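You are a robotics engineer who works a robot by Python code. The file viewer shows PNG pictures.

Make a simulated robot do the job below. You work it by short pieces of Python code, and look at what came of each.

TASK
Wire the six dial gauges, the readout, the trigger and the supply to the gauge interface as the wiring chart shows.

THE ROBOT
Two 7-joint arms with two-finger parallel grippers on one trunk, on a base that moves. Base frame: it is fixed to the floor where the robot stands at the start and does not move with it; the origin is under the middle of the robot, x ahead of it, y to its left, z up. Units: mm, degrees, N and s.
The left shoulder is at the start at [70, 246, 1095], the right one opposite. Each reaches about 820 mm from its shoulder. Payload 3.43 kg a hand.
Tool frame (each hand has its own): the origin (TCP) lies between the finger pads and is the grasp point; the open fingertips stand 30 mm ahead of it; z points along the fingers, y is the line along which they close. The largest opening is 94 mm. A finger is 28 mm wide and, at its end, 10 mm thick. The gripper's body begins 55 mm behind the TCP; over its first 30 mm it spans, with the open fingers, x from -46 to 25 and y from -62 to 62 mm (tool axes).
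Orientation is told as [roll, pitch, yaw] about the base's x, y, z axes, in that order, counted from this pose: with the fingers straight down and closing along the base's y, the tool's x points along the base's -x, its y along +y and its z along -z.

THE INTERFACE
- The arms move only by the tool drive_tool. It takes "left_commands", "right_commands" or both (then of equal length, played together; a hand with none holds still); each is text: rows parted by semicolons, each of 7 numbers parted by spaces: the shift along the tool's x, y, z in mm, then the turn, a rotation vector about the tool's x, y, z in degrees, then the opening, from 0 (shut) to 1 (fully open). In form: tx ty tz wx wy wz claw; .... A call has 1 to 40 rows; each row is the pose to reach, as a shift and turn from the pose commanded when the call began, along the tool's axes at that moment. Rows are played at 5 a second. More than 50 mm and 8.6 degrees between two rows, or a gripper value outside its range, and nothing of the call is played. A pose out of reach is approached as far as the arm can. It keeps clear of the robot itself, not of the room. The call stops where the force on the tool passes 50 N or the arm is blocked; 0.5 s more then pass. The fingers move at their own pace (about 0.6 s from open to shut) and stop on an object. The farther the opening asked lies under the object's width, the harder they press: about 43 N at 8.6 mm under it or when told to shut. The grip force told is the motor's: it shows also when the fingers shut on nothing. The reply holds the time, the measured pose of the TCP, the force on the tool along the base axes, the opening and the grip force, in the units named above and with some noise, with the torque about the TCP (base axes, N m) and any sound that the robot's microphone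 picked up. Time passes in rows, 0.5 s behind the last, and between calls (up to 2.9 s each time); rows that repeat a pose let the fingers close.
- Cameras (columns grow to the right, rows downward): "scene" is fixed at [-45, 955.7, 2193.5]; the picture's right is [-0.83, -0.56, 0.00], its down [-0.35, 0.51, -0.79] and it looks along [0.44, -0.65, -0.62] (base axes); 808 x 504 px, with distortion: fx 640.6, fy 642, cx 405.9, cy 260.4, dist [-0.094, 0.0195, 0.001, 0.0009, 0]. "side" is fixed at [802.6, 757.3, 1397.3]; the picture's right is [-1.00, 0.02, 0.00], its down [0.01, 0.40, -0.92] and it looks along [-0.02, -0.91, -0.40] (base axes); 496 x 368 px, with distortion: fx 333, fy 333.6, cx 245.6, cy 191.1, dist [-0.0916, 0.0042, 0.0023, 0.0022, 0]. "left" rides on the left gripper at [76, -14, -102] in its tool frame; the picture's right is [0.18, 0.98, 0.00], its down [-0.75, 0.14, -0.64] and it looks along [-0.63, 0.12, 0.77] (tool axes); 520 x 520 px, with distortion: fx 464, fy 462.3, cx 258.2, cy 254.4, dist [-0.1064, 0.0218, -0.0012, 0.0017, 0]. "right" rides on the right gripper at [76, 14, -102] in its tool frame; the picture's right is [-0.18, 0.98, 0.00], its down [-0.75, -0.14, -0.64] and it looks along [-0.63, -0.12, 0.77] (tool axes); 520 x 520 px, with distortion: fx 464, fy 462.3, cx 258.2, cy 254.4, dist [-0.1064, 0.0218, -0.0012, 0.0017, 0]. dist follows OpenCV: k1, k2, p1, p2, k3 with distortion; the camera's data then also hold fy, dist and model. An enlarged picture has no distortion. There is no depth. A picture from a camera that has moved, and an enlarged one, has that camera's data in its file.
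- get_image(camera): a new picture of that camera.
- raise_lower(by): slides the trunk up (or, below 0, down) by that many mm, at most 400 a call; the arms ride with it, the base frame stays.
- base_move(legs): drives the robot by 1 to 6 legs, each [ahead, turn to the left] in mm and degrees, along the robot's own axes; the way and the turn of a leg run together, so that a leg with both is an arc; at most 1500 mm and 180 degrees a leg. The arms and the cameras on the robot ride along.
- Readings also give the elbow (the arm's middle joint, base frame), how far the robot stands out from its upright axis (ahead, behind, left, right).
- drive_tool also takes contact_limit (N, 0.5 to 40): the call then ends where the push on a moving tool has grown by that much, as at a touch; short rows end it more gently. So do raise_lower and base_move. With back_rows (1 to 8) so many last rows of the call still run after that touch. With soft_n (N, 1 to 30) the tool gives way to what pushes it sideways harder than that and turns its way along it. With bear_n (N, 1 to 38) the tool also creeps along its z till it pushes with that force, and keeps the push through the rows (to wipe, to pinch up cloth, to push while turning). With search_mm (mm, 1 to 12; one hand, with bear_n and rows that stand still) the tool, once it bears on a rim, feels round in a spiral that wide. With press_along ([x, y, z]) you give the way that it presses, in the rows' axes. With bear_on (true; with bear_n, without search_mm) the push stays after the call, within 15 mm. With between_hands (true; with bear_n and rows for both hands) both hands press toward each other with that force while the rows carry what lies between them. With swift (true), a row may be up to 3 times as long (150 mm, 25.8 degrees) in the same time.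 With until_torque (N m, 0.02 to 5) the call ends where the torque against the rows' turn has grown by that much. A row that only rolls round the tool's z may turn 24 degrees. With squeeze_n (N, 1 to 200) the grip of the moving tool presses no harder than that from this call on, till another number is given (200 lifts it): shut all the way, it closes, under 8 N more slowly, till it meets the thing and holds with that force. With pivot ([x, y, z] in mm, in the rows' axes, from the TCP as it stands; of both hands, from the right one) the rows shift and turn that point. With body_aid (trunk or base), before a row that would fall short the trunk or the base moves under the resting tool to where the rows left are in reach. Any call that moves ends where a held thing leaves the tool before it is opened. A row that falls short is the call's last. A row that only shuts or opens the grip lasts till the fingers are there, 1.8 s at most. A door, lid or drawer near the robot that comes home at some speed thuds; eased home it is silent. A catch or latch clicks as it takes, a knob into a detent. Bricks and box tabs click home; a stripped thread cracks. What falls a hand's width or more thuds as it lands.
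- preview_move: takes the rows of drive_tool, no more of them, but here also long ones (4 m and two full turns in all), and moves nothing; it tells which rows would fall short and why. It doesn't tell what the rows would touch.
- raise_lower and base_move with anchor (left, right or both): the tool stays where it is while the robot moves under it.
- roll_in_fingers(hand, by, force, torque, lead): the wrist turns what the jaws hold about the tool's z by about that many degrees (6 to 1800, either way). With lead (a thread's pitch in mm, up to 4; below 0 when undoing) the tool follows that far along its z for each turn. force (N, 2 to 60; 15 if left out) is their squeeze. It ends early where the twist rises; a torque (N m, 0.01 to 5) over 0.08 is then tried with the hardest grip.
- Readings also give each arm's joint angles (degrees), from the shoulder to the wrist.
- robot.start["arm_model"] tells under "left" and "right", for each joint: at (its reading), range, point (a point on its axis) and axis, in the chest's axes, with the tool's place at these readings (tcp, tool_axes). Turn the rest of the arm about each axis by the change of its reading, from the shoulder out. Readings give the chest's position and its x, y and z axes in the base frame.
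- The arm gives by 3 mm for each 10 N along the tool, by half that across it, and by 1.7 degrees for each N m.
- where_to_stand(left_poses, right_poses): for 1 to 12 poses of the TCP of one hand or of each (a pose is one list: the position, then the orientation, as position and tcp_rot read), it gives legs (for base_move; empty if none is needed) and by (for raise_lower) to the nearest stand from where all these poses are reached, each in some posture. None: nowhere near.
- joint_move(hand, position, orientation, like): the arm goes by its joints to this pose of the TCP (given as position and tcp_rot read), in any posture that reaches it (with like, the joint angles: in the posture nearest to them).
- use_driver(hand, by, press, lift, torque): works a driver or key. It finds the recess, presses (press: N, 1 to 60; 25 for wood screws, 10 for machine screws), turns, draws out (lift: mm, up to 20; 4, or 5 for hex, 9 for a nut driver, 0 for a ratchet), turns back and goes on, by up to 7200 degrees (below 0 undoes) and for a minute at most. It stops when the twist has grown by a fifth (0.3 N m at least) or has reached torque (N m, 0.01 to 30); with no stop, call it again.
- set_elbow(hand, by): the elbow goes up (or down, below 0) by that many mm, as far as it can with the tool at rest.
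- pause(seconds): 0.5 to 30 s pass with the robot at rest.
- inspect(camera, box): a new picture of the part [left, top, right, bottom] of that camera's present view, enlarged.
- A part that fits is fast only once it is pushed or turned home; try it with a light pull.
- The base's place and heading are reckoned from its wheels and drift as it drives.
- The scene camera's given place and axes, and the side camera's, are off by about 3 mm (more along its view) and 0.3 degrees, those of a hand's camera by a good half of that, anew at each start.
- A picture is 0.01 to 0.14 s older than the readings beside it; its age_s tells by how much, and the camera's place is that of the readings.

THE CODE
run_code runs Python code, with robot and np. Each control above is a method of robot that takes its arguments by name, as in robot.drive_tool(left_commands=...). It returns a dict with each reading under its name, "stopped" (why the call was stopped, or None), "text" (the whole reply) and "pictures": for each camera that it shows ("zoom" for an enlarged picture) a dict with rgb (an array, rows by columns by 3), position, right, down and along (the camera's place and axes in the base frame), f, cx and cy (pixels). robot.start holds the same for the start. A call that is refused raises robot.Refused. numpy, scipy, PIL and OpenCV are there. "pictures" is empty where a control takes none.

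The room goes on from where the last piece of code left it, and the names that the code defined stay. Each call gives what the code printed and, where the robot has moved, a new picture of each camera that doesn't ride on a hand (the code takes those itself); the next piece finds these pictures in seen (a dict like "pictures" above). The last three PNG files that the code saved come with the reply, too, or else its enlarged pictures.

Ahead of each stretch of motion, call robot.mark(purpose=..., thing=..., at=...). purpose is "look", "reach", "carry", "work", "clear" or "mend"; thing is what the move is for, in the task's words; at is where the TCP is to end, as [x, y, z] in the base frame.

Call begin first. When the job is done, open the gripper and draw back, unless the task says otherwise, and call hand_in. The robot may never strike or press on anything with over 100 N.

Request:
begin()

```text
The code runs in /workdir/runs/start0.
time: 0.0
left_position: [581.8, 75.9, 1140.5]
left_tcp_rot: [0.1, -0.1, -0.1]
left_contact_force: [-0.5, 0.5, -0.2]
left_wrist_torque: [0.03, -0.02, 0.01]
left_gripper_width: 94.1
left_grasp_force: 0.0
left_joint angles: [141.0, -6.9, 23.4, 51.2, 26.0, -109.8, 58.0]
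left_elbow: [271.2, 198.6, 1299.4]
right_position: [443.1, -349.7, 1052.9]
right_tcp_rot: [0.0, 0.1, 0.1]
right_contact_force: [-0.5, -0.4, 0.2]
right_wrist_torque: [-0.02, -0.01, 0.02]
right_gripper_width: 93.9
right_grasp_force: 0.1
right_joint angles: [169.6, -0.4, -17.1, 108.4, 24.1, -72.7, 1.6]
right_elbow: [150.6, -251.9, 1374.1]
trunk travel left (down, up): [-675.0, 165.0]
robot x, y, heading: [-0.7, 0.4, -0.2]
stands out: [642.0, 272.0, 309.0, 412.0]
chest position: [-0.2, 0.4, 1095.1]
chest axes: [[1.0, 0.0, -0.0001], [0.0, 1.0, 0.0001], [0.0001, -0.0001, 1.0]]
at 0 s; pictures: scene, side
```

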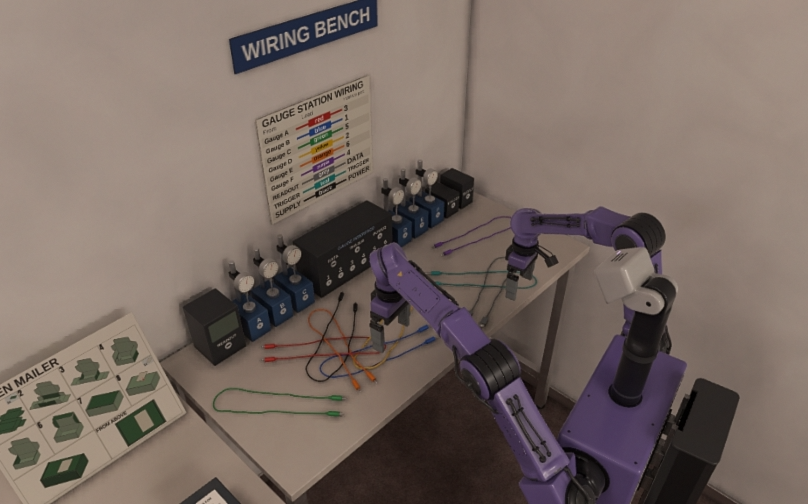

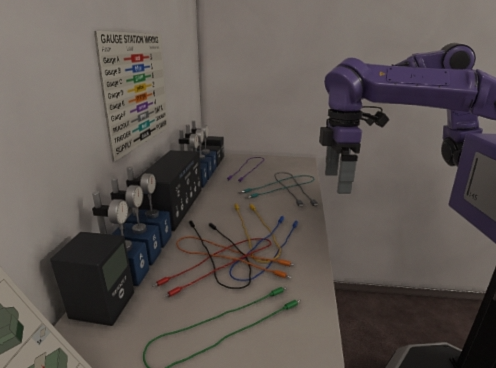

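```python
from PIL import Image
import cv2, json
print(robot.start.keys())
print(robot.start['arm_model'])
r=robot.inspect(camera='scene',box=[245,70,385,230])
print(r.keys()); print({k:v for k,v in r['pictures']['zoom'].items() if k!='rgb'}); print(r['pictures']['zoom']['rgb'].shape)
Image.fromarray(r['pictures']['zoom']['rgb']).save('a.png')
r=robot.inspect(camera='scene',box=[180,190,410,370])
Image.fromarray(r['pictures']['zoom']['rgb']).save('b.png')
r=robot.inspect(camera='scene',box=[350,150,500,270])
Image.fromarray(r['pictures']['zoom']['rgb']).save('c.png')
```

```text
dict_keys(['stopped', 'text', 'time', 'left_position', 'left_tcp_rot', 'left_contact_force', 'left_wrist_torque', 'left_gripper_width', 'left_grasp_force', 'left_joint angles', 'left_elbow', 'right_position', 'right_tcp_rot', 'right_contact_force', 'right_wrist_torque', 'right_gripper_width', 'right_grasp_force', 'right_joint angles', 'right_elbow', 'trunk travel left (down, up)', 'robot x, y, heading', 'stands out', 'chest position', 'chest axes', 'pictures', 'arm_model'])
{'left': {'at': [141.0, -6.93, 23.43, 51.25, 25.97, -109.76, 57.96], 'range': [[-66.0, 170.0], [-23.0, 147.0], [-147.0, 147.0], [2.0, 144.0], [-164.0, 164.0], [-164.0, 164.0], [-172.0, 172.0]], 'point': [[69.8, 177.2, 0.1], [69.8, 246.4, 0.1], [124.1, 235.9, 67.1], [270.9, 199.8, 205.2], [371.6, 163.3, 234.9], [581.6, 76.1, 235.7], [581.7, 76.1, 180.7]], 'axis': [[0.0, -1.0, 0.0001], [-0.7772, 0.0001, 0.6292], [-0.6246, 0.1205, -0.7716], [0.3786, 0.9109, -0.1642], [-0.9236, 0.3833, -0.0037], [-0.7342, -0.4594, 0.5], [-0.0004, 0.0002, 1.0]], 'slides': [False, False, False, False, False, False, False], 'tcp': [581.7, 76.1, 45.7], 'tool_axes': [[-1.0, -0.0002, -0.0004], [-0.0002, 1.0, -0.0002], [0.0004, -0.0002, -1.0]]}, 'right':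 {'at': [169.6, -0.37, -17.13, 108.39, 24.08, -72.71, 1.56], 'range': [[-66.0, 170.0], [-23.0, 147.0], [-147.0, 147.0], [2.0, 144.0], [-164.0, 164.0], [-164.0, 164.0], [-172.0, 172.0]], 'point': [[69.8, -177.0, 0.1], [69.8, -246.2, 0.1], [85.5, -245.6, 85.5], [150.0, -253.0, 279.8], [253.2, -285.8, 255.4], [443.2, -349.8, 148.0], [443.3, -349.8, 93.0]], 'axis': [[0.0, -1.0, 0.0001], [0.9836, 0.0, -0.1804], [0.1804, 0.0065, 0.9836], [0.2887, 0.9556, -0.0593], [0.8354, -0.2816, -0.4721], [0.0243, -0.8656, -0.5001], [0.0011, -0.0001, -1.0]], 'slides': [False, False, False, False, False, False, False], 'tcp': [443.4, -349.8, -42.0], 'tool_axes': [[-1.0, -0.0002, -0.0011], [-0.0002, 1.0, -0.0001], [0.0011, -0.0001, -1.0]]}}
dict_keys(['stopped', 'text', '3.12 times; it has an f, cx and cy of its own', 'pictures'])
{'position': array([ -45. ,  955.7, 2193.5]), 'right': array([-0.8296, -0.5583,  0.    ]), 'down': array([-0.3453,  0.5132, -0.7857]), 'along': array([ 0.4387, -0.6519, -0.6186]), 'f': 1995.7, 'cx': 691.1, 'cy': 601.2, 'age_s': 0.091}
(507, 808, 3)
at 0 s; pictures: a.png, b.png, c.png
```

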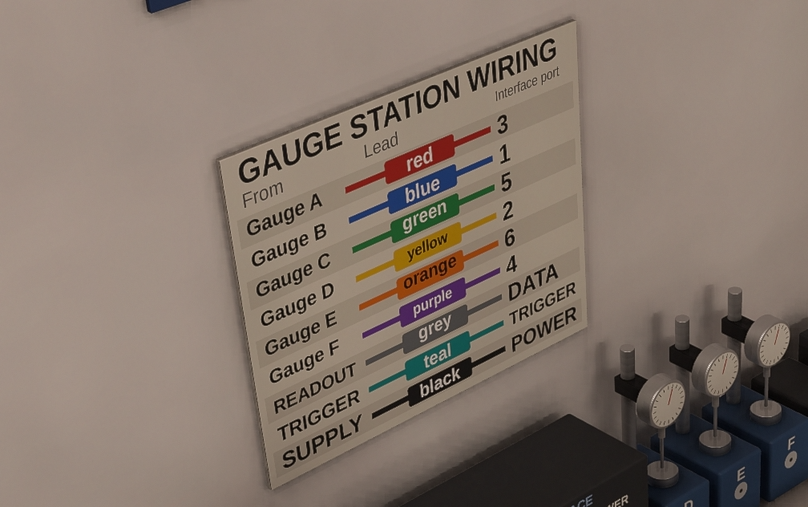

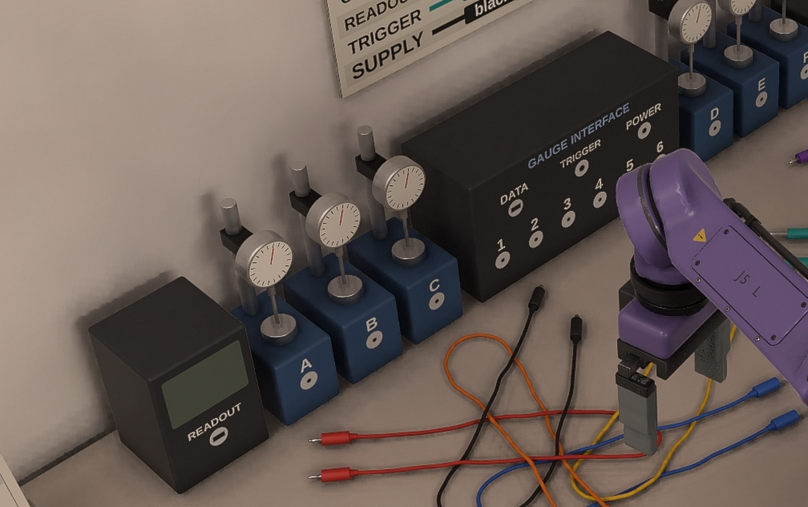

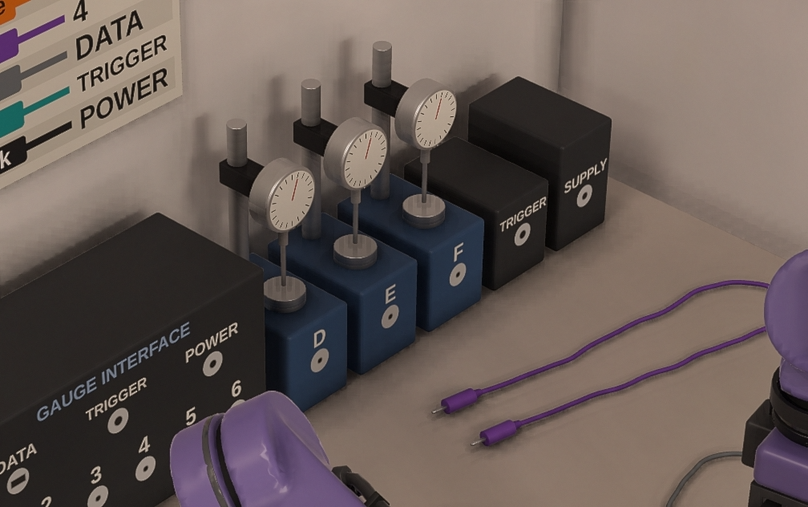

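```python
def zoom(cam,box,name=None):
    r=robot.inspect(camera=cam,box=box)
    p=r['pictures']['zoom']
    if name: Image.fromarray(p['rgb']).save(name)
    return p
Z={}
Z['s1']=zoom('scene',[250,280,450,405],'a.png')
Z['s2']=zoom('scene',[400,205,560,335],'b.png')
Z['d1']=zoom('side',[140,190,330,330],'c.png')
print({k:v for k,v in robot.start['pictures']['scene'].items() if k!='rgb'})
print({k:v for k,v in robot.start['pictures']['side'].items() if k!='rgb'})
```

```text
{'position': array([ -45. ,  955.7, 2193.5]), 'right': array([-0.8296, -0.5583,  0.    ]), 'down': array([-0.3453,  0.5132, -0.7857]), 'along': array([ 0.4387, -0.6519, -0.6186]), 'f': 640.6, 'cx': 405.9, 'cy': 260.4, 'fy': 642.0, 'dist': array([-0.094 ,  0.0195,  0.001 ,  0.0009,  0.    ]), 'model': 'radial', 'age_s': 0.091}
{'position': array([ 802.6,  757.3, 1397.3]), 'right': array([-0.9997,  0.0243,  0.    ]), 'down': array([ 0.0098,  0.4034, -0.915 ]), 'along': array([-0.0223, -0.9147, -0.4035]), 'f': 333.0, 'cx': 245.6, 'cy': 191.1, 'fy': 333.6, 'dist': array([-0.0916,  0.0042,  0.0023,  0.0022,  0.    ]), 'model': 'radial', 'age_s': 0.062}
at 0 s; pictures: a.png, b.png, c.png
```

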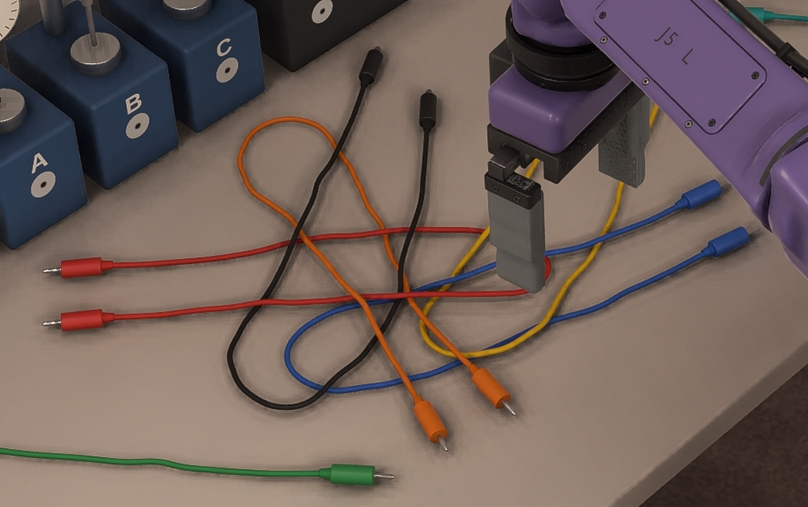

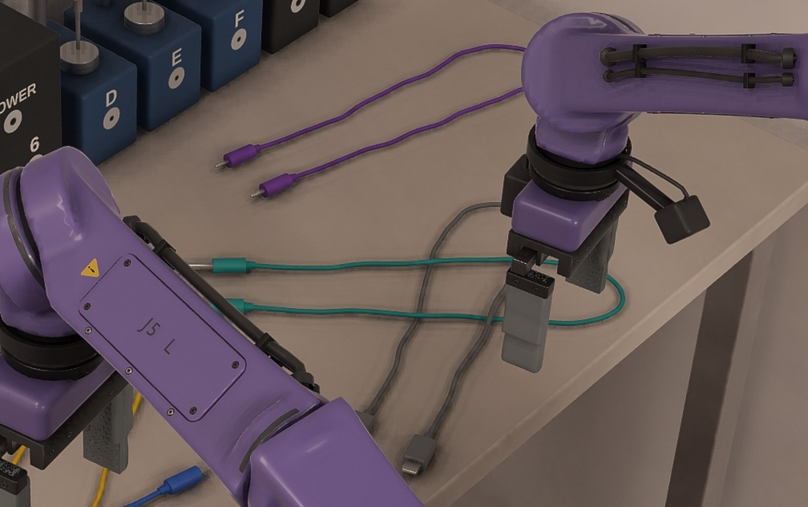

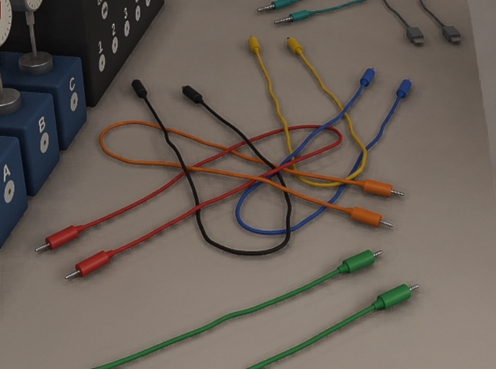

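```python
L0=robot.get_image(camera='left')['pictures']['left']
R0=robot.get_image(camera='right')['pictures']['right']
Image.fromarray(L0['rgb']).save('a.png');Image.fromarray(R0['rgb']).save('b.png')
print({k:v for k,v in L0.items() if k!='rgb'})
print({k:v for k,v in R0.items() if k!='rgb'})
Z['d2']=zoom('side',[200,140,330,235],'c.png')
```

```text
{'position': array([ 505.8,   60.8, 1243.2]), 'right': array([-1.844e-01,  9.829e-01,  8.000e-04]), 'down': array([0.754 , 0.1409, 0.6416]), 'along': array([ 0.6305,  0.1189, -0.7671]), 'f': 464.0, 'cx': 258.2, 'cy': 254.4, 'fy': 462.3, 'dist': array([-0.1064,  0.0218, -0.0012,  0.0017,  0.    ]), 'model': 'radial', 'age_s': 0.044}
{'position': array([ 368.2, -336.8, 1154.6]), 'right': array([0.1848, 0.9827, 0.0015]), 'down': array([ 0.7528, -0.1425,  0.6426]), 'along': array([ 0.6318, -0.1177, -0.7662]), 'f': 464.0, 'cx': 258.2, 'cy': 254.4, 'fy': 462.3, 'dist': array([-0.1064,  0.0218, -0.0012,  0.0017,  0.    ]), 'model': 'radial', 'age_s': 0.038}
at 0 s; pictures: a.png, b.png, c.png
```

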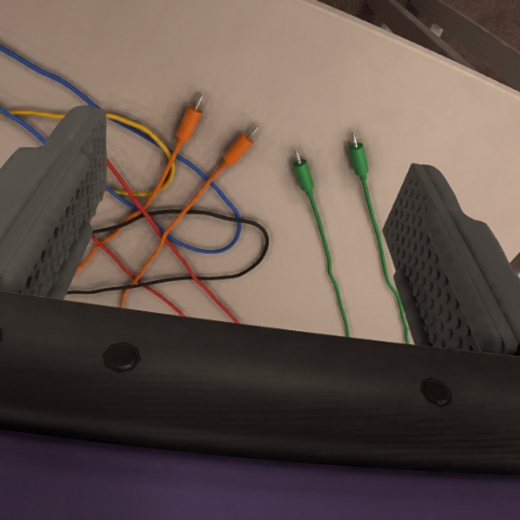

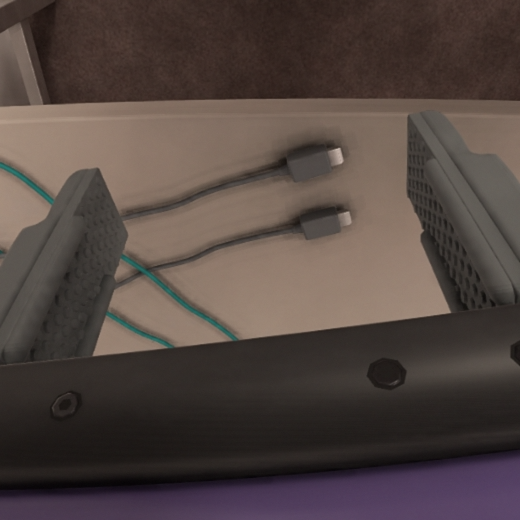

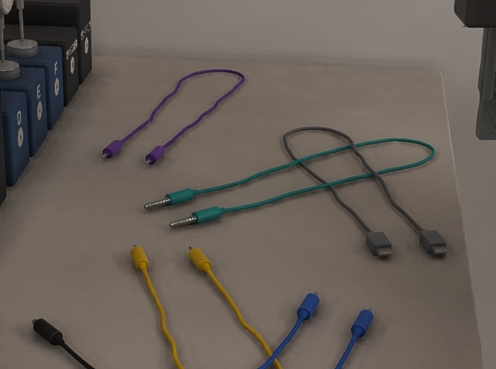

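```python
import time
from scipy.spatial.transform import Rotation as Rot
from PIL import ImageDraw
def Kmat(p):
    return np.array([[p['f'],0,p['cx']],[0,p.get('fy',p['f']),p['cy']],[0,0,1.]])
def Rc(p):
    M=np.array([p['right'],p['down'],p['along']],float)
    u,s,vt=np.linalg.svd(M); return u@vt
def ray(p,uv):
    d=p.get('dist',None)
    if d is None: x=np.array([(uv[0]-p['cx'])/p['f'],(uv[1]-p['cy'])/p.get('fy',p['f'])])
    else: x=cv2.undistortPointsIter(np.array([[uv]],float),Kmat(p),np.array(d,float),None,None,(3,50,1e-9))[0,0]
    v=Rc(p).T@np.array([x[0],x[1],1.]); return np.array(p['position'],float),v/np.linalg.norm(v)
def proj(p,X):
    X=np.atleast_2d(np.array(X,float)); C=(X-np.array(p['position']))@Rc(p).T
    d=p.get('dist',np.zeros(5))
    uv,_=cv2.projectPoints(C,np.zeros(3),np.zeros(3),Kmat(p),np.array(d,float))
    uv=uv[:,0]; return uv[0] if len(uv)==1 else uv
def onz(p,uv,z):
    o,d=ray(p,uv); return o+d*(z-o[2])/d[2]
def onplane(p,uv,P0,n):
    o,d=ray(p,uv); return o+d*np.dot(np.array(P0)-o,n)/np.dot(d,n)
def tri(obs):
    A=np.zeros((3,3));b=np.zeros(3);rs=[]
    for p,uv in obs:
        o,d=ray(p,uv);M=np.eye(3)-np.outer(d,d);A+=M;b+=M@o;rs.append((o,M))
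    X=np.linalg.solve(A,b); return X,[round(float(np.linalg.norm(M@(X-o))),1) for o,M in rs]
np.set_printoptions(precision=1,suppress=True,linewidth=160)
Z['sL']=zoom('scene',[195,280,330,364],'a.png')
Z['sM']=zoom('scene',[295,212,430,296],'b.png')
Z['dM']=zoom('side',[105,140,235,310],'c.png')
```

```text
at 0 s; pictures: a.png, b.png, c.png
```

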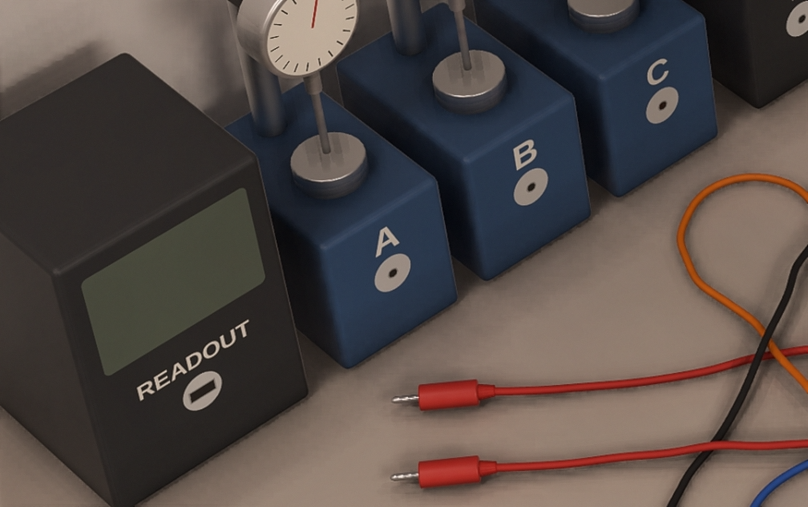

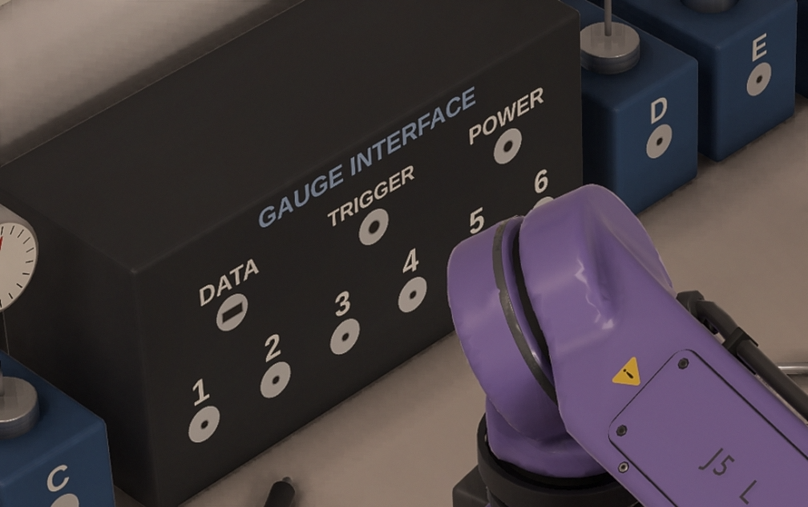

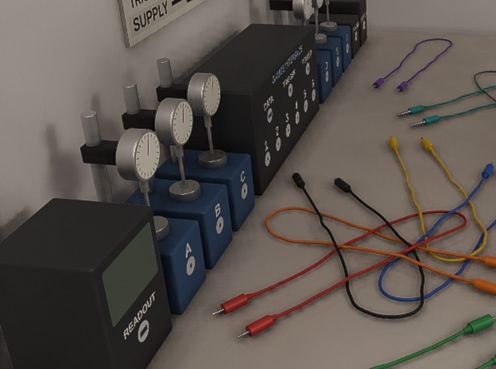

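```python
Z['dA']=zoom('side',[105,235,188,297],'a.png')
Z['dB']=zoom('side',[150,170,233,232],'b.png')
Z['dC']=zoom('side',[170,130,253,192],'c.png')
```

```text
at 0 s; pictures: a.png, b.png, c.png
```

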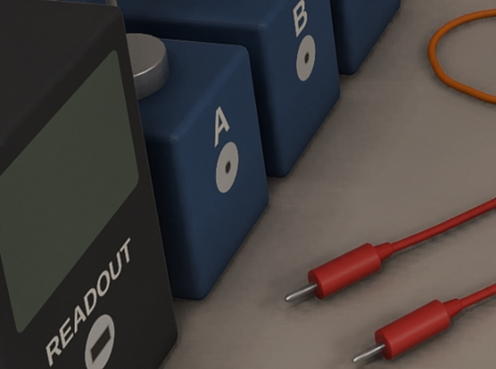

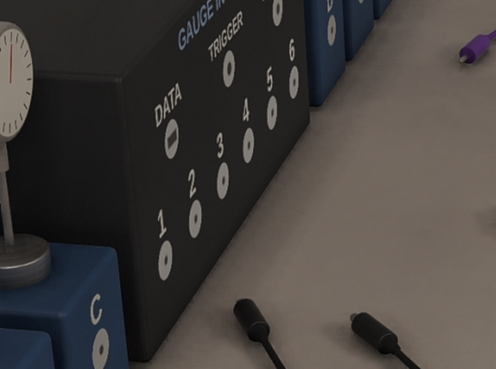

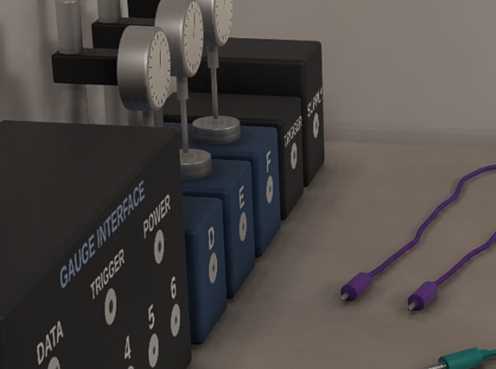

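```python
Z['sR']=zoom('scene',[375,165,510,249],'a.png')
obs={
'READOUT':[(Z['sL'],(202.5,390)),(Z['dA'],(100,346))],
'A':[(Z['sL'],(392.5,272.5)),(Z['dA'],(227,167))],
'B':[(Z['sL'],(531,187)),(Z['dA'],(306,58))],
'C':[(Z['sL'],(662,105)),(Z['dB'],(101,350))],
'1':[(Z['sM'],(204,424)),(Z['dB'],(165,260))],
'2':[(Z['sM'],(275.5,379.5)),(Z['dB'],(195,218))],
'3':[(Z['sM'],(344.5,336.5)),(Z['dB'],(222.5,180.5))],
'4':[(Z['sM'],(412,294.5)),(Z['dB'],(248,145))],
'DATA':[(Z['sM'],(232,312)),(Z['dB'],(171.5,138.5))],
'TRIG':[(Z['sM'],(374,227)),(Z['dB'],(229,68.5))],
'POWER':[(Z['sM'],(508,146)),(Z['dC'],(158.5,246))],
'D':[(Z['sM'],(659,141)),(Z['dC'],(213,267.5))],
'E':[(Z['sM'],(759,79)),(Z['dC'],(242,226))],
'redtip1':[(Z['sL'],(393,400.5)),(Z['dA'],(286,299))],
'redtip2':[(Z['sL'],(391,478)),(Z['dA'],(354,361))],
'redback1':[(Z['sL'],(495,391)),(Z['dA'],(392,249))],
'Acorner':[(Z['sL'],(347,368)),(Z['dA'],(199,300))],
'Acorner2':[(Z['sL'],(457,299)),(Z['dA'],(268,205))],
'Icorner':[(Z['sL'],(760,108)),(Z['dB'],(146,362))],
'Itop':[(Z['sM'],(135,271)),(Z['dB'],(121,80))],
}
for k,o in obs.items(): print(k,*tri(o))
```

```text
READOUT [1055.   203.3  918.4] [1.0, 1.0]
A [1037.    96.1  918.6] [0.8, 0.8]
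B [1023.1   12.9  918. ] [1.0, 1.0]
C [1009.   -69.8  918.2] [1.3, 1.3]
1 [ 993.5 -162.7  917.9] [1.2, 1.2]
2 [ 985.1 -211.4  918.2] [1.3, 1.3]
3 [ 977. -260.  918.] [1.5, 1.5]
4 [ 968.6 -308.6  918.2] [1.6, 1.6]
DATA [ 989.5 -187.6  976.9] [1.6, 1.6]
TRIG [ 972.7 -285.1  976.8] [1.8, 1.8]
POWER [ 956.7 -383.3  976.6] [1.9, 1.9]
D [ 936.2 -499.   918.1] [2.2, 2.2]
E [ 922.5 -582.4  917.9] [2.2, 2.2]
redtip1 [1007.7  133.9  880.1] [0.2, 0.2]
redtip2 [972.5 171.4 880.5] [0.3, 0.3]
redback1 [970.9 102.1 879.9] [0.8, 0.8]
Acorner [1045.3  127.6  875.3] [0.4, 0.4]
Acorner2 [1033.6   62.7  874.4] [1.5, 1.5]
Icorner [1001.9 -133.2  873.6] [0.9, 0.9]
Itop [1001.1 -132.8 1033.2] [2.1, 2.1]
at 0 s; pictures: a.png
```

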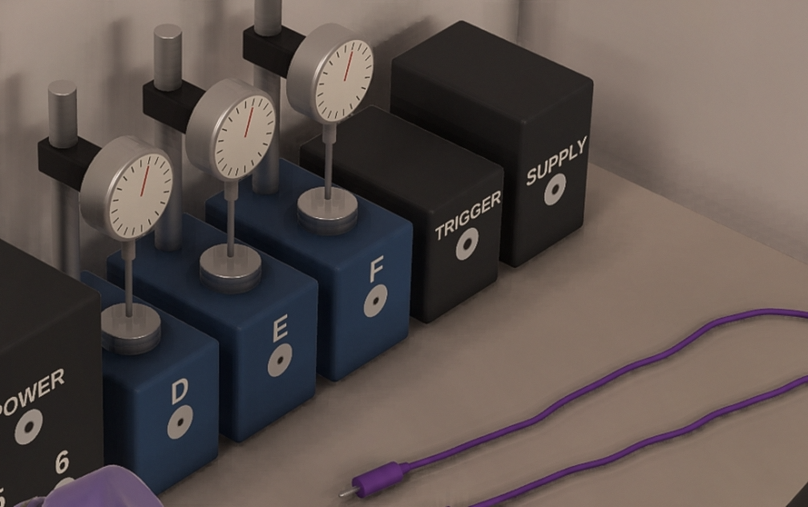

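```python
TH=np.radians(-9.57)
U=np.array([np.cos(TH),np.sin(TH),0]);V=np.array([-np.sin(TH),np.cos(TH),0]);W=np.array([0,0,1.])
BM=np.array([U,V,W])
def toB(X): return np.array(X,float)@BM.T
def frB(X): return np.array(X,float)@BM
def ortho(pics,z,ur,vr,s=1.0,grid=50,name=None):
    # picture: up = +u , left = +v
    us=np.arange(ur[1],ur[0],-1/s); vs=np.arange(vr[1],vr[0],-1/s)
    VV,UU=np.meshgrid(vs,us); P=frB(np.stack([UU,VV,np.full_like(UU,z)],-1).reshape(-1,3))
    out=np.zeros(UU.shape+(3,),np.uint8)
    for p in pics:
        C=(P-np.array(p['position']))@Rc(p).T
        x=C[:,0]/C[:,2];y=C[:,1]/C[:,2]; ok=(C[:,2]>0)&(x*x+y*y<1.2)
        if 'dist' in p:
            k1,k2,p1,p2,k3=p['dist'];r2=x*x+y*y;g=1+k1*r2+k2*r2*r2
            x,y=x*g+2*p1*x*y+p2*(r2+2*x*x),y*g+p1*(r2+2*y*y)+2*p2*x*y
        mx=(x*p['f']+p['cx']).reshape(UU.shape).astype(np.float32);my=(y*p.get('fy',p['f'])+p['cy']).reshape(UU.shape).astype(np.float32)
        h,w=p['rgb'].shape[:2]
        m=(mx>=0)&(mx<=w-1)&(my>=0)&(my<=h-1)&ok.reshape(UU.shape)
        im=cv2.remap(np.ascontiguousarray(p['rgb']),mx,my,cv2.INTER_CUBIC)
        out[m]=im[m]
    out=np.clip(out.astype(float)*1.35,0,255).astype(np.uint8)
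    I=Image.fromarray(out);d=ImageDraw.Draw(I,'RGBA')
    if grid:
        for u in range(int(np.ceil(ur[0]/grid)*grid),int(ur[1])+1,grid):
            yy=(ur[1]-u)*s; d.line([(0,yy),(I.width,yy)],fill=(255,255,255,50)); d.text((2,yy-11),str(u),fill=(255,255,0,255))
        for v in range(int(np.ceil(vr[0]/grid)*grid),int(vr[1])+1,grid):
            xx=(vr[1]-v)*s; d.line([(xx,0),(xx,I.height)],fill=(255,255,255,50)); d.text((xx+2,2),str(v),fill=(255,255,0,255))
    if name: I.save(name)
    return I
def scene_tiles():
    out=[robot.get_image(camera='scene')['pictures']['scene']]
    for box in ([170,310,370,435],[300,290,500,415],[200,250,400,375],[330,220,530,345],[400,180,600,305]):
        out.append(zoom('scene',box))
    return out
T0=scene_tiles()
ortho(T0,879,(480,1150),(-800,700),s=1.1,name='a.png')
ortho([robot.start['pictures']['side'],Z['d1'],Z['d2']],879,(480,1150),(-800,700),s=1.1,name='b.png')
obs.update({'F':[(Z['sR'],(375.5,300)),(Z['dC'],(269.5,189))],'TRIGBOX':[(Z['sR'],(467,243.5)),(Z['dC'],(293.5,156))],'SUPPLY':[(Z['sR'],(555,188.5)),(Z['dC'],(316,125))]})
for k,o in obs.items(): print(k,toB(tri(o)[0]))
```

```text
READOUT [1006.6  375.8  918.4]
A [1006.6  267.1  918.6]
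B [1006.7  182.8  918. ]
C [1006.6   98.9  918.2]
1 [1006.7    4.7  917.9]
2 [1006.6  -44.7  918.2]
3 [1006.6  -94.   918. ]
4 [1006.5 -143.3  918.2]
DATA [1007.   -20.5  976.9]
TRIG [1006.6 -119.4  976.8]
POWER [1007.1 -218.9  976.6]
D [1006.2 -336.4  918.1]
E [1006.5 -421.   917.9]
redtip1 [971.4 299.5 880.1]
redtip2 [930.5 330.7 880.5]
redback1 [940.4 262.1 879.9]
Acorner [1009.6  299.6  875.3]
Acorner2 [1008.8  233.7  874.4]
Icorner [1010.1   35.2  873.6]
Itop [1009.2   35.5 1033.2]
F [1006.  -504.9  918.3]
TRIGBOX [1006.  -588.9  918. ]
SUPPLY [1005.1 -672.1  918.9]
at 0 s; pictures: a.png, b.png
```

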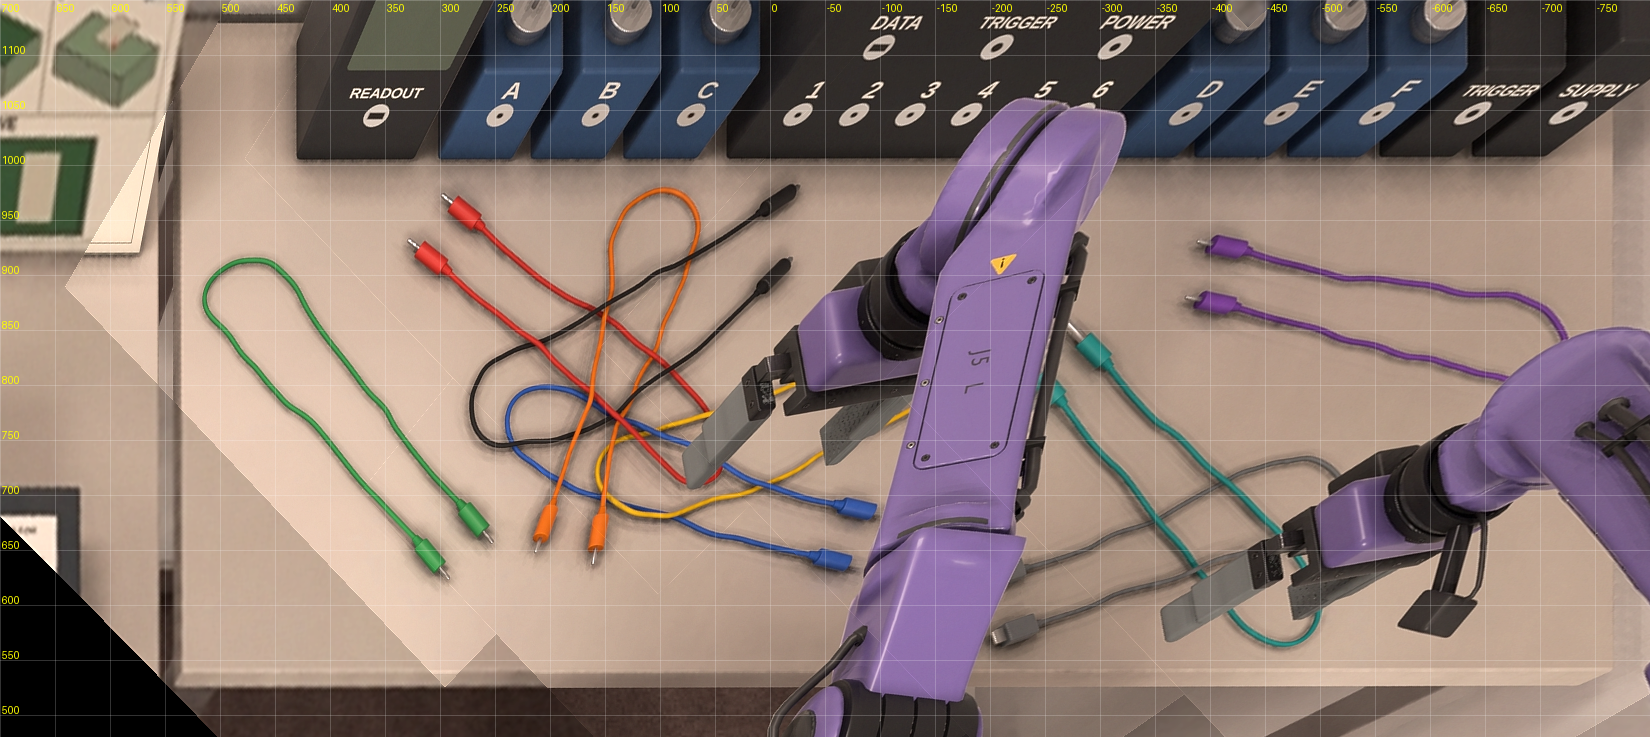

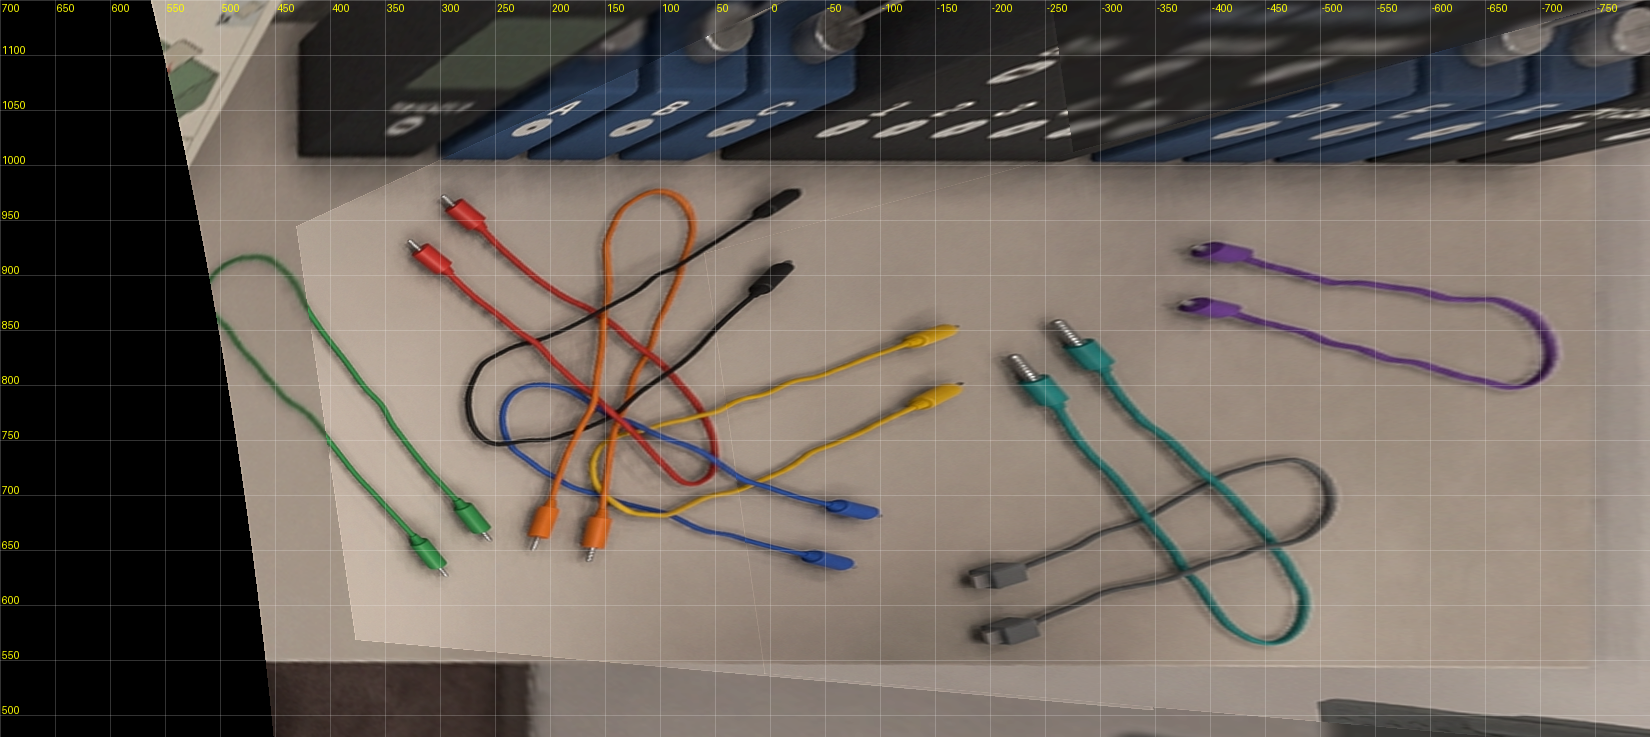

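```python
Z['g']=zoom('side',[290,55,430,200],'a.png')
p=robot.inspect(camera='right',box=[270,130,370,250])['pictures']['zoom'];Z['usb']=p;Image.fromarray(p['rgb']).save('b.png')
Z['x']=zoom('scene',[295,305,430,389],'c.png')
```

```text
at 0 s; pictures: a.png, b.png, c.png
```

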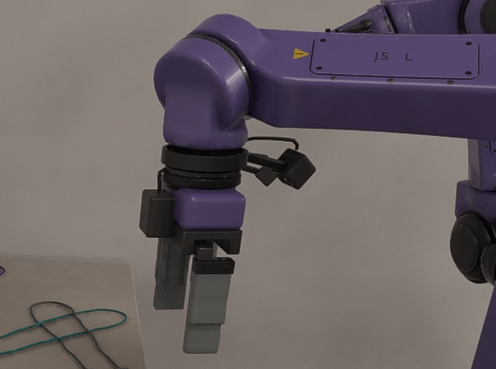

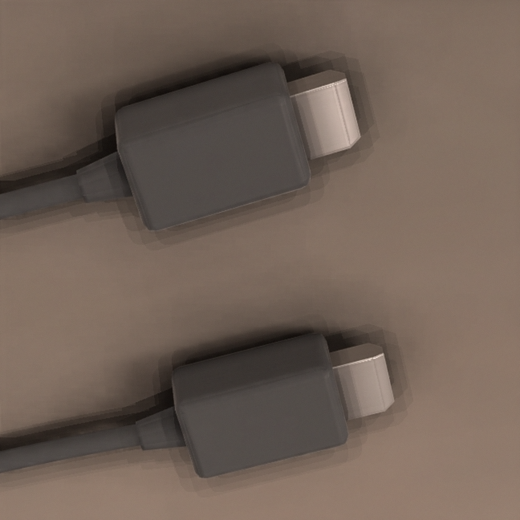

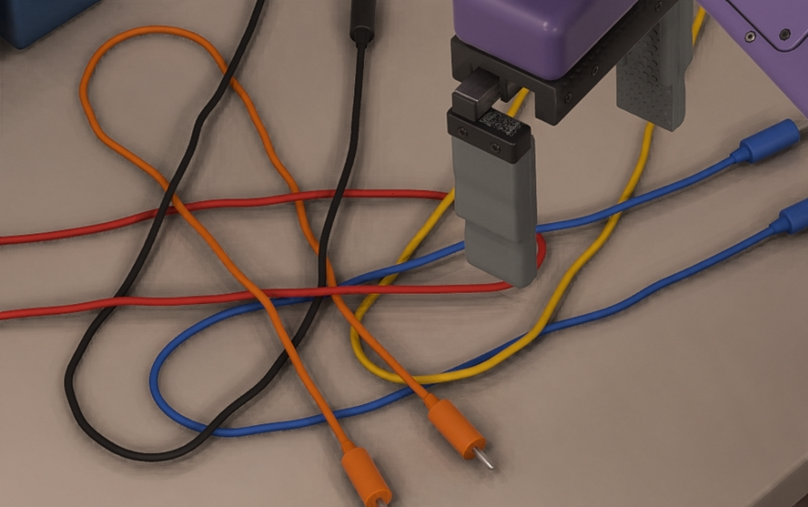

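```python
Z['r1']=zoom('scene',[440,240,808,504],'a.png')
Z['r2']=zoom('side',[300,130,496,368],'b.png')
S0=robot.start['pictures']['scene'];D0=robot.start['pictures']['side']
print('corner',toB(tri([(S0,(468,100)),(D0,(199,70))])[0]), toB(onplane(S0,(468,100),frB([1160,0,0]),U)))
print('leg foot',toB(onz(S0,(541,402),0)))
print('wall foot',toB(onz(S0,(570,410),0)),toB(onz(D0,(340,290),0)),toB(onz(D0,(440,298),0)))
print('wall top of skirting',toB(onz(S0,(570,395),80)))
print('base',onz(D0,(392,352),250),onz(D0,(392,352),300),onz(D0,(392,352),200))
print('table corner',toB(tri([(S0,(589,247)),(D0,(315,158))])[0]))
```

```text
corner [1100.5 -728.8 1276.6] [1160.  -835.8 1199.9]
leg foot [ 604.8 -769.9    0. ]
wall foot [ 487.7 -818.9    0. ] [ 313.  -823.6    0. ] [-300.2 -816.9    0. ]
wall top of skirting [ 506.1 -823.5   80. ]
base [ 172.6 -178.7  250. ] [ 200.1 -137.9  300. ] [ 145.1 -219.5  200. ]
table corner [ 545.7 -773.7  869.1]
at 0 s; pictures: a.png, b.png
```

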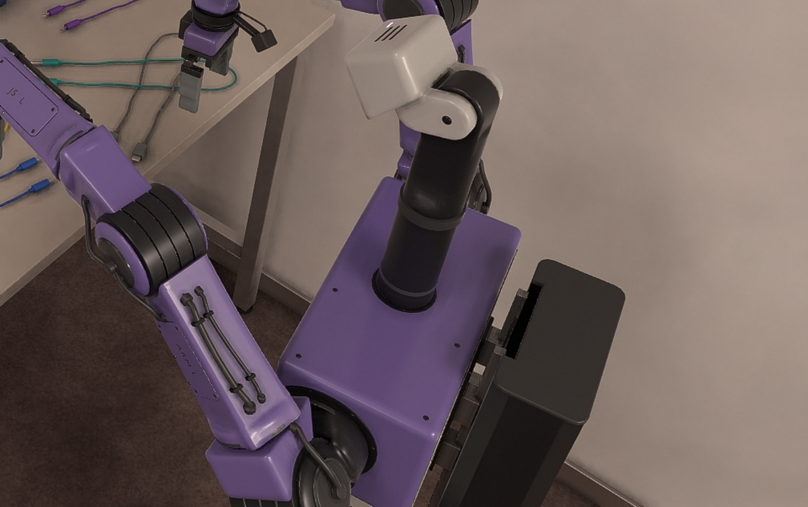

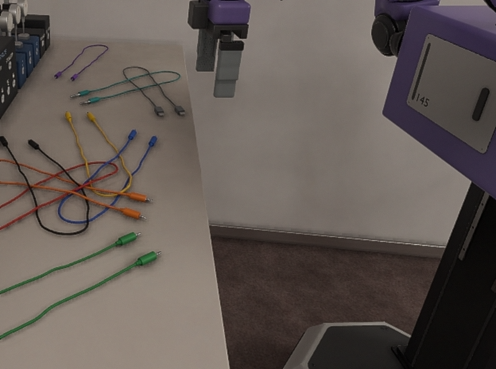

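```python
AM=robot.start['arm_model']
R0T=np.diag([-1.,1,-1])
def rot2R(rpy): return Rot.from_euler('xyz',rpy,degrees=True).as_matrix()@R0T
def R2rot(R): return Rot.from_matrix(R@R0T.T).as_euler('xyz',degrees=True)
def rodr(a,t):
    K=np.array([[0,-a[2],a[1]],[a[2],0,-a[0]],[-a[1],a[0],0]]);return np.eye(3)+np.sin(t)*K+(1-np.cos(t))*K@K
_AX={h:np.array(AM[h]['axis'])/np.linalg.norm(AM[h]['axis'],axis=1)[:,None] for h in AM}
_PT={h:np.array(AM[h]['point']) for h in AM}
def fk(h,q,full=False):
    m=AM[h];R=np.eye(3);t=np.zeros(3);pts=[];axs=[]
    for i in range(7):
        a=_AX[h][i];p=_PT[h][i]
        pts.append(R@p+t);axs.append(R@a)
        Ri=rodr(a,np.radians(q[i]-m['at'][i])); t=t+R@(p-Ri@p); R=R@Ri
    P=R@np.array(m['tcp'])+t; Rt=R@np.array(m['tool_axes']).T
    return (P,Rt,np.array(pts),np.array(axs)) if full else (P,Rt)
def ik(h,P,R,q0,iters=60,marg=3):
    q=np.array(q0,float);lo,hi=np.array(AM[h]['range']).T;lo=lo+marg;hi=hi-marg
    for it in range(iters):
        p,r,pts,ax=fk(h,q,True)
        e=np.r_[(P-p)/300,Rot.from_matrix(R@r.T).as_rotvec()]
        if np.linalg.norm(e)<1e-3: return q,True
        J=np.vstack([np.cross(ax,p-pts).T/300,ax.T])
        w=np.ones(7)
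        for k in range(3):
            Jw=J*w; dq=w*(Jw.T@np.linalg.solve(Jw@Jw.T+1e-3*np.eye(6),e))
            bad=((q<=lo+1e-6)&(dq<0))|((q>=hi-1e-6)&(dq>0))
            if not bad.any():break
            w[bad]=0
        dq=np.degrees(dq);s=np.abs(dq).max()
        if s>15:dq*=15/s
        q=np.clip(q+dq,lo,hi)
    return q,False
def toolR(yaw,tilt):
    # yaw: heading of the plug's pin in the bench frame (0 = into the sockets, + = left); fingers lean toward the pin by tilt
    return rot2R([0,-tilt,0]) if yaw is None else Rot.from_euler('z',np.degrees(TH)+yaw,degrees=True).as_matrix()@rot2R([0,-tilt,0])
print(np.round(toolR(9.57,25),2))
for h in AM:
    p,r,pts,ax=fk(h,AM[h]['at'],True); print(h,p,pts[3])
pl={'green1':(680,270,-140),'green2':(645,310,-142),'or1':(672,205,165),'or2':(668,157,175),'red1':(957,280,50),'red2':(918,310,53),'blk1':(968,-10,-55),'blk2':(900,0,-50),
'blue1':(688,-75,-100),'blue2':(640,-55,-98),'yel1':(848,-150,-72),'yel2':(792,-150,-68),'teal1':(830,-290,45),'teal2':(795,-250,45),'grey1':(627,-215,100),'grey2':(577,-225,100),'pur1':(925,-412,80),'pur2':(875,-402,80)}
so={'READOUT':376,'A':267,'B':183,'C':99,'1':5,'2':-45,'3':-94,'4':-143,'5':-193,'6':-242,'D':-336,'E':-421,'F':-505,'TRIGBOX':-589,'SUPPLY':-672}
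rng=np.random.default_rng(0)
def chestpose(u0,v0,z,hd):
    Rz=Rot.from_euler('z',np.degrees(TH)+hd,degrees=True).as_matrix(); return frB([u0,v0,z]),Rz
def reach(h,stand,Pb,yaw,tilt=25,n=4):
    c,Rz=chestpose(*stand); P=Rz.T@(frB(Pb)-c);R=Rz.T@toolR(yaw,tilt)
    for k in range(n):
        lo,hi=np.array(AM[h]['range']).T
        q0=AM[h]['at'] if k==0 else rng.uniform(lo,hi)
        q,ok=ik(h,P,R,q0)
        if ok: return q
    return None
for stand in [(380,-130,1150,0),(430,-130,1150,0)]:
    print(stand)
    for h in ('left','right'):
        print(h,'plugs',[k for k,(u,v,y) in pl.items() if reach(h,stand,[u,v,905],y) is not None])
        print(h,'socks',[k for k,v in so.items() if reach(h,stand,[975,v,942],0) is not None])
```

```text
[[-0.9  0.   0.4]
 [ 0.   1.   0. ]
 [-0.4  0.  -0.9]]
left [581.7  76.1  45.7] [270.9 199.8 205.2]
right [ 443.4 -349.8  -42. ] [ 150.  -253.   279.8]
(380, -130, 1150, 0)
left plugs ['green1', 'green2', 'or1', 'or2', 'red1', 'red2', 'blk1', 'blk2', 'blue1', 'yel1', 'yel2', 'teal2', 'grey1']
left socks ['READOUT', 'A', 'B', 'C', '1', '2', '3', '4', '5', '6']
right plugs ['blue1', 'yel1', 'yel2', 'teal1', 'teal2', 'pur1', 'pur2']
right socks ['1', '2', '3', '4', '5', '6', 'D', 'E', 'F', 'TRIGBOX', 'SUPPLY']
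(430, -130, 1150, 0)
left plugs ['green1', 'green2', 'or1', 'red1', 'red2', 'blk1', 'blk2', 'yel1', 'yel2', 'teal2', 'grey2']
left socks ['READOUT', 'A', 'B', 'C', '1', '2', '3', '4', '5', '6']
right plugs ['blk2', 'blue1', 'blue2', 'yel1', 'yel2', 'teal1', 'pur1', 'pur2']
right socks ['1', '2', '3', '4', '5', '6', 'D', 'E', 'F', 'TRIGBOX', 'SUPPLY']
at 0 s; pictures: none, as the robot has not moved
```

```python
def rodv(a,t):
    K=np.array([[0,-a[2],a[1]],[a[2],0,-a[0]],[-a[1],a[0],0]]);t=np.asarray(t)[...,None,None]
    return np.eye(3)+np.sin(t)*K+(1-np.cos(t))*(K@K)
def sp1(a,p,q):
    pp=p-(p@a)[...,None]*a;qq=q-(q@a)[...,None]*a
    return np.arctan2(np.cross(pp,qq)@a,(pp*qq).sum(-1))
def dec3(R,a1,a2,a3,sg):
    d=(R@a3)@a1; c0=(a1@a2)*(a2@a3);A=a1@a3-c0;B=a1@np.cross(a2,a3)
    x=(d-c0)/np.hypot(A,B); ok=np.abs(x)<=1
    t2=np.arctan2(B,A)+sg*np.arccos(np.clip(x,-1,1));R2=rodv(a2,t2)
    t1=sp1(a1,R2@a3,R@a3)
    t3=-sp1(a3,np.einsum('nji,j->ni',R2,a1),np.einsum('nji,j->ni',R,a1))
    return np.stack([t1,t2,t3],-1),ok
PSI=np.radians(np.arange(0,360,4.))
def ikall(h,P,R):
    m=AM[h];ax=_AX[h];pt=_PT[h];S=pt[1];W0=pt[5];T0_=np.array(m['tool_axes']).T
    off=T0_.T@(np.array(m['tcp'])-W0); Wc=P-R@off; d=Wc-S; L=np.linalg.norm(d)
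    a=ax[3];p=W0-pt[3];s=S-pt[3]
    pp=p-(p@a)*a;ss=s-(s@a)*a;l2=L*L-((p-s)@a)**2
    x=(pp@pp+ss@ss-l2)/(2*np.linalg.norm(pp)*np.linalg.norm(ss))
    out=[];el=[];br=[]
    if abs(x)>1: return np.zeros((0,7)),np.zeros((0,3)),np.zeros((0,3))
    lo,hi=np.array(m['range']).T;at=np.array(m['at'])
    for s4 in (1,-1):
        t4=float(sp1(a,p,s))+s4*np.arccos(x); q4=(at[3]+np.degrees(t4)+180)%360-180
        if not lo[3]<=q4<=hi[3]: continue
        R4=rodr(a,t4);w=R4@p+pt[3]-S
        Rs0=Rot.align_vectors([d/L],[w/np.linalg.norm(w)])[0].as_matrix()
        Rs=rodv(d/L,PSI)@Rs0
        Rw=np.transpose(Rs@R4,(0,2,1))@(R@T0_.T)
        E=Rs@(pt[3]-S)+S
        for s1 in (1,-1):
            A,ok1=dec3(Rs,ax[0],ax[1],ax[2],s1)
            for s2 in (1,-1):
                B,ok2=dec3(Rw,ax[4],ax[5],ax[6],s2)
                q=(at+np.degrees(np.c_[A,np.full(len(PSI),t4),B])+180)%360-180
                ok=ok1&ok2&(q>=lo).all(1)&(q<=hi).all(1)
                out.append(q[ok]);el.append(E[ok]);br.append(np.c_[np.full(ok.sum(),s1),np.full(ok.sum(),s2),np.degrees(PSI[ok])])
    if not out: return np.zeros((0,7)),np.zeros((0,3)),np.zeros((0,3))
    return np.vstack(out),np.vstack(el),np.vstack(br)
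def margin(h,q):
    lo,hi=np.array(AM[h]['range']).T; return np.minimum(q-lo,hi-q).min(-1)
def sols(h,stand,Pb,yaw,tilt=25,neg=True):
    c,Rz=chestpose(*stand); q,E,b=ikall(h,Rz.T@(frB(Pb)-c),Rz.T@toolR(yaw,tilt))
    Eb=toB(E@Rz.T+c); m=(Eb[:,2]>1000)&(margin(h,q)>4) if len(q) else np.zeros(0,bool)
    if neg and len(q): m&=q[:,5]<0
    return q[m],Eb[m]
q,E,b=ikall('left',*fk('left',AM['left']['at']));print(len(q),q[np.argmin(np.abs(q-AM['left']['at']).sum(1))])
for stand in [(330,-130,1150,0),(380,-130,1150,0),(380,-130,1250,0),(430,-130,1150,0),(430,-130,1250,0)]:
    print(stand)
    for h in ('left','right'):
        print(' ',h,'plugs',' '.join(f"{k}:{len(sols(h,stand,[u,v,905],y)[0])}" for k,(u,v,y) in pl.items() if len(sols(h,stand,[u,v,905],y)[0])))
        print(' ',h,'socks',' '.join(f"{k}:{len(sols(h,stand,[975,v,942],0)[0])}" for k,v in so.items() if len(sols(h,stand,[975,v,942],0)[0])))
```

```text
54 [ 141.    -6.9   23.4   51.2   26.  -109.8   58. ]
(330, -130, 1150, 0)
  left plugs green1:23 green2:31 or1:28 or2:29 red1:43 red2:41 blk1:39 blk2:36 blue1:33 blue2:35 yel1:31 yel2:30 teal2:5 grey1:14 grey2:11
  left socks READOUT:60 A:45 B:42 C:40 1:37 2:37 3:37 4:37 5:34 6:16
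  right plugs blue1:18 blue2:15 yel1:11 yel2:12 teal1:37 teal2:35 pur1:45 pur2:40
  right socks 2:30 3:35 4:37 5:37 6:37 D:40 E:41 F:44 TRIGBOX:58 SUPPLY:60
(380, -130, 1150, 0)
  left plugs green1:29 green2:40 or1:27 or2:27 red1:40 red2:39 blk1:36 blk2:35 blue1:34 yel1:30 yel2:31 teal2:1 grey1:13 grey2:8
  left socks READOUT:56 A:42 B:40 C:41 1:36 2:35 3:34 4:33 5:34 6:30
  right plugs blue1:17 blue2:14 yel1:12 yel2:13 teal1:36 teal2:34 pur1:40 pur2:38
  right socks 1:23 2:34 3:33 4:34 5:34 6:35 D:37 E:39 F:41 TRIGBOX:47 SUPPLY:55
(380, -130, 1250, 0)
  left plugs green1:41 green2:45 or1:29 or2:29 red1:41 red2:40 blk1:40 blk2:38 blue1:31 blue2:34 yel1:37 yel2:33 teal2:2 grey1:12 grey2:9
  left socks READOUT:57 A:41 B:38 C:39 1:39 2:39 3:39 4:38 5:36 6:27
  right plugs blue1:17 blue2:14 yel1:12 yel2:15 teal1:31 teal2:29 pur1:44 pur2:38
  right socks 1:17 2:34 3:37 4:38 5:39 6:39 D:39 E:39 F:41 TRIGBOX:52 SUPPLY:57
(430, -130, 1150, 0)
  left plugs green1:38 green2:42 red1:37 red2:35 blk1:34 blk2:36 yel1:31 yel2:30 teal2:6 grey1:10
  left socks READOUT:51 A:37 B:37 C:39 1:35 2:34 3:32 4:32 5:30 6:30
  right plugs blue1:16 blue2:12 yel1:12 yel2:15 teal1:32 pur1:38 pur2:34
  right socks 1:29 2:30 3:31 4:32 5:33 6:34 D:39 E:38 F:38 TRIGBOX:40 SUPPLY:50
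(430, -130, 1250, 0)
  left plugs green1:44 green2:54 or1:35 or2:30 red1:38 red2:36 blk1:38 blk2:34 blue1:33 yel1:34 yel2:30 grey1:10 grey2:6
  left socks READOUT:55 A:40 B:35 C:37 1:39 2:39 3:39 4:39 5:37 6:32
  right plugs blue1:16 blue2:11 yel1:17 yel2:20 teal1:27 teal2:27 pur1:39 pur2:36
  right socks 1:27 2:37 3:39 4:39 5:39 6:38 D:36 E:36 F:38 TRIGBOX:46 SUPPLY:57
at 0 s; pictures: none, as the robot has not moved
```

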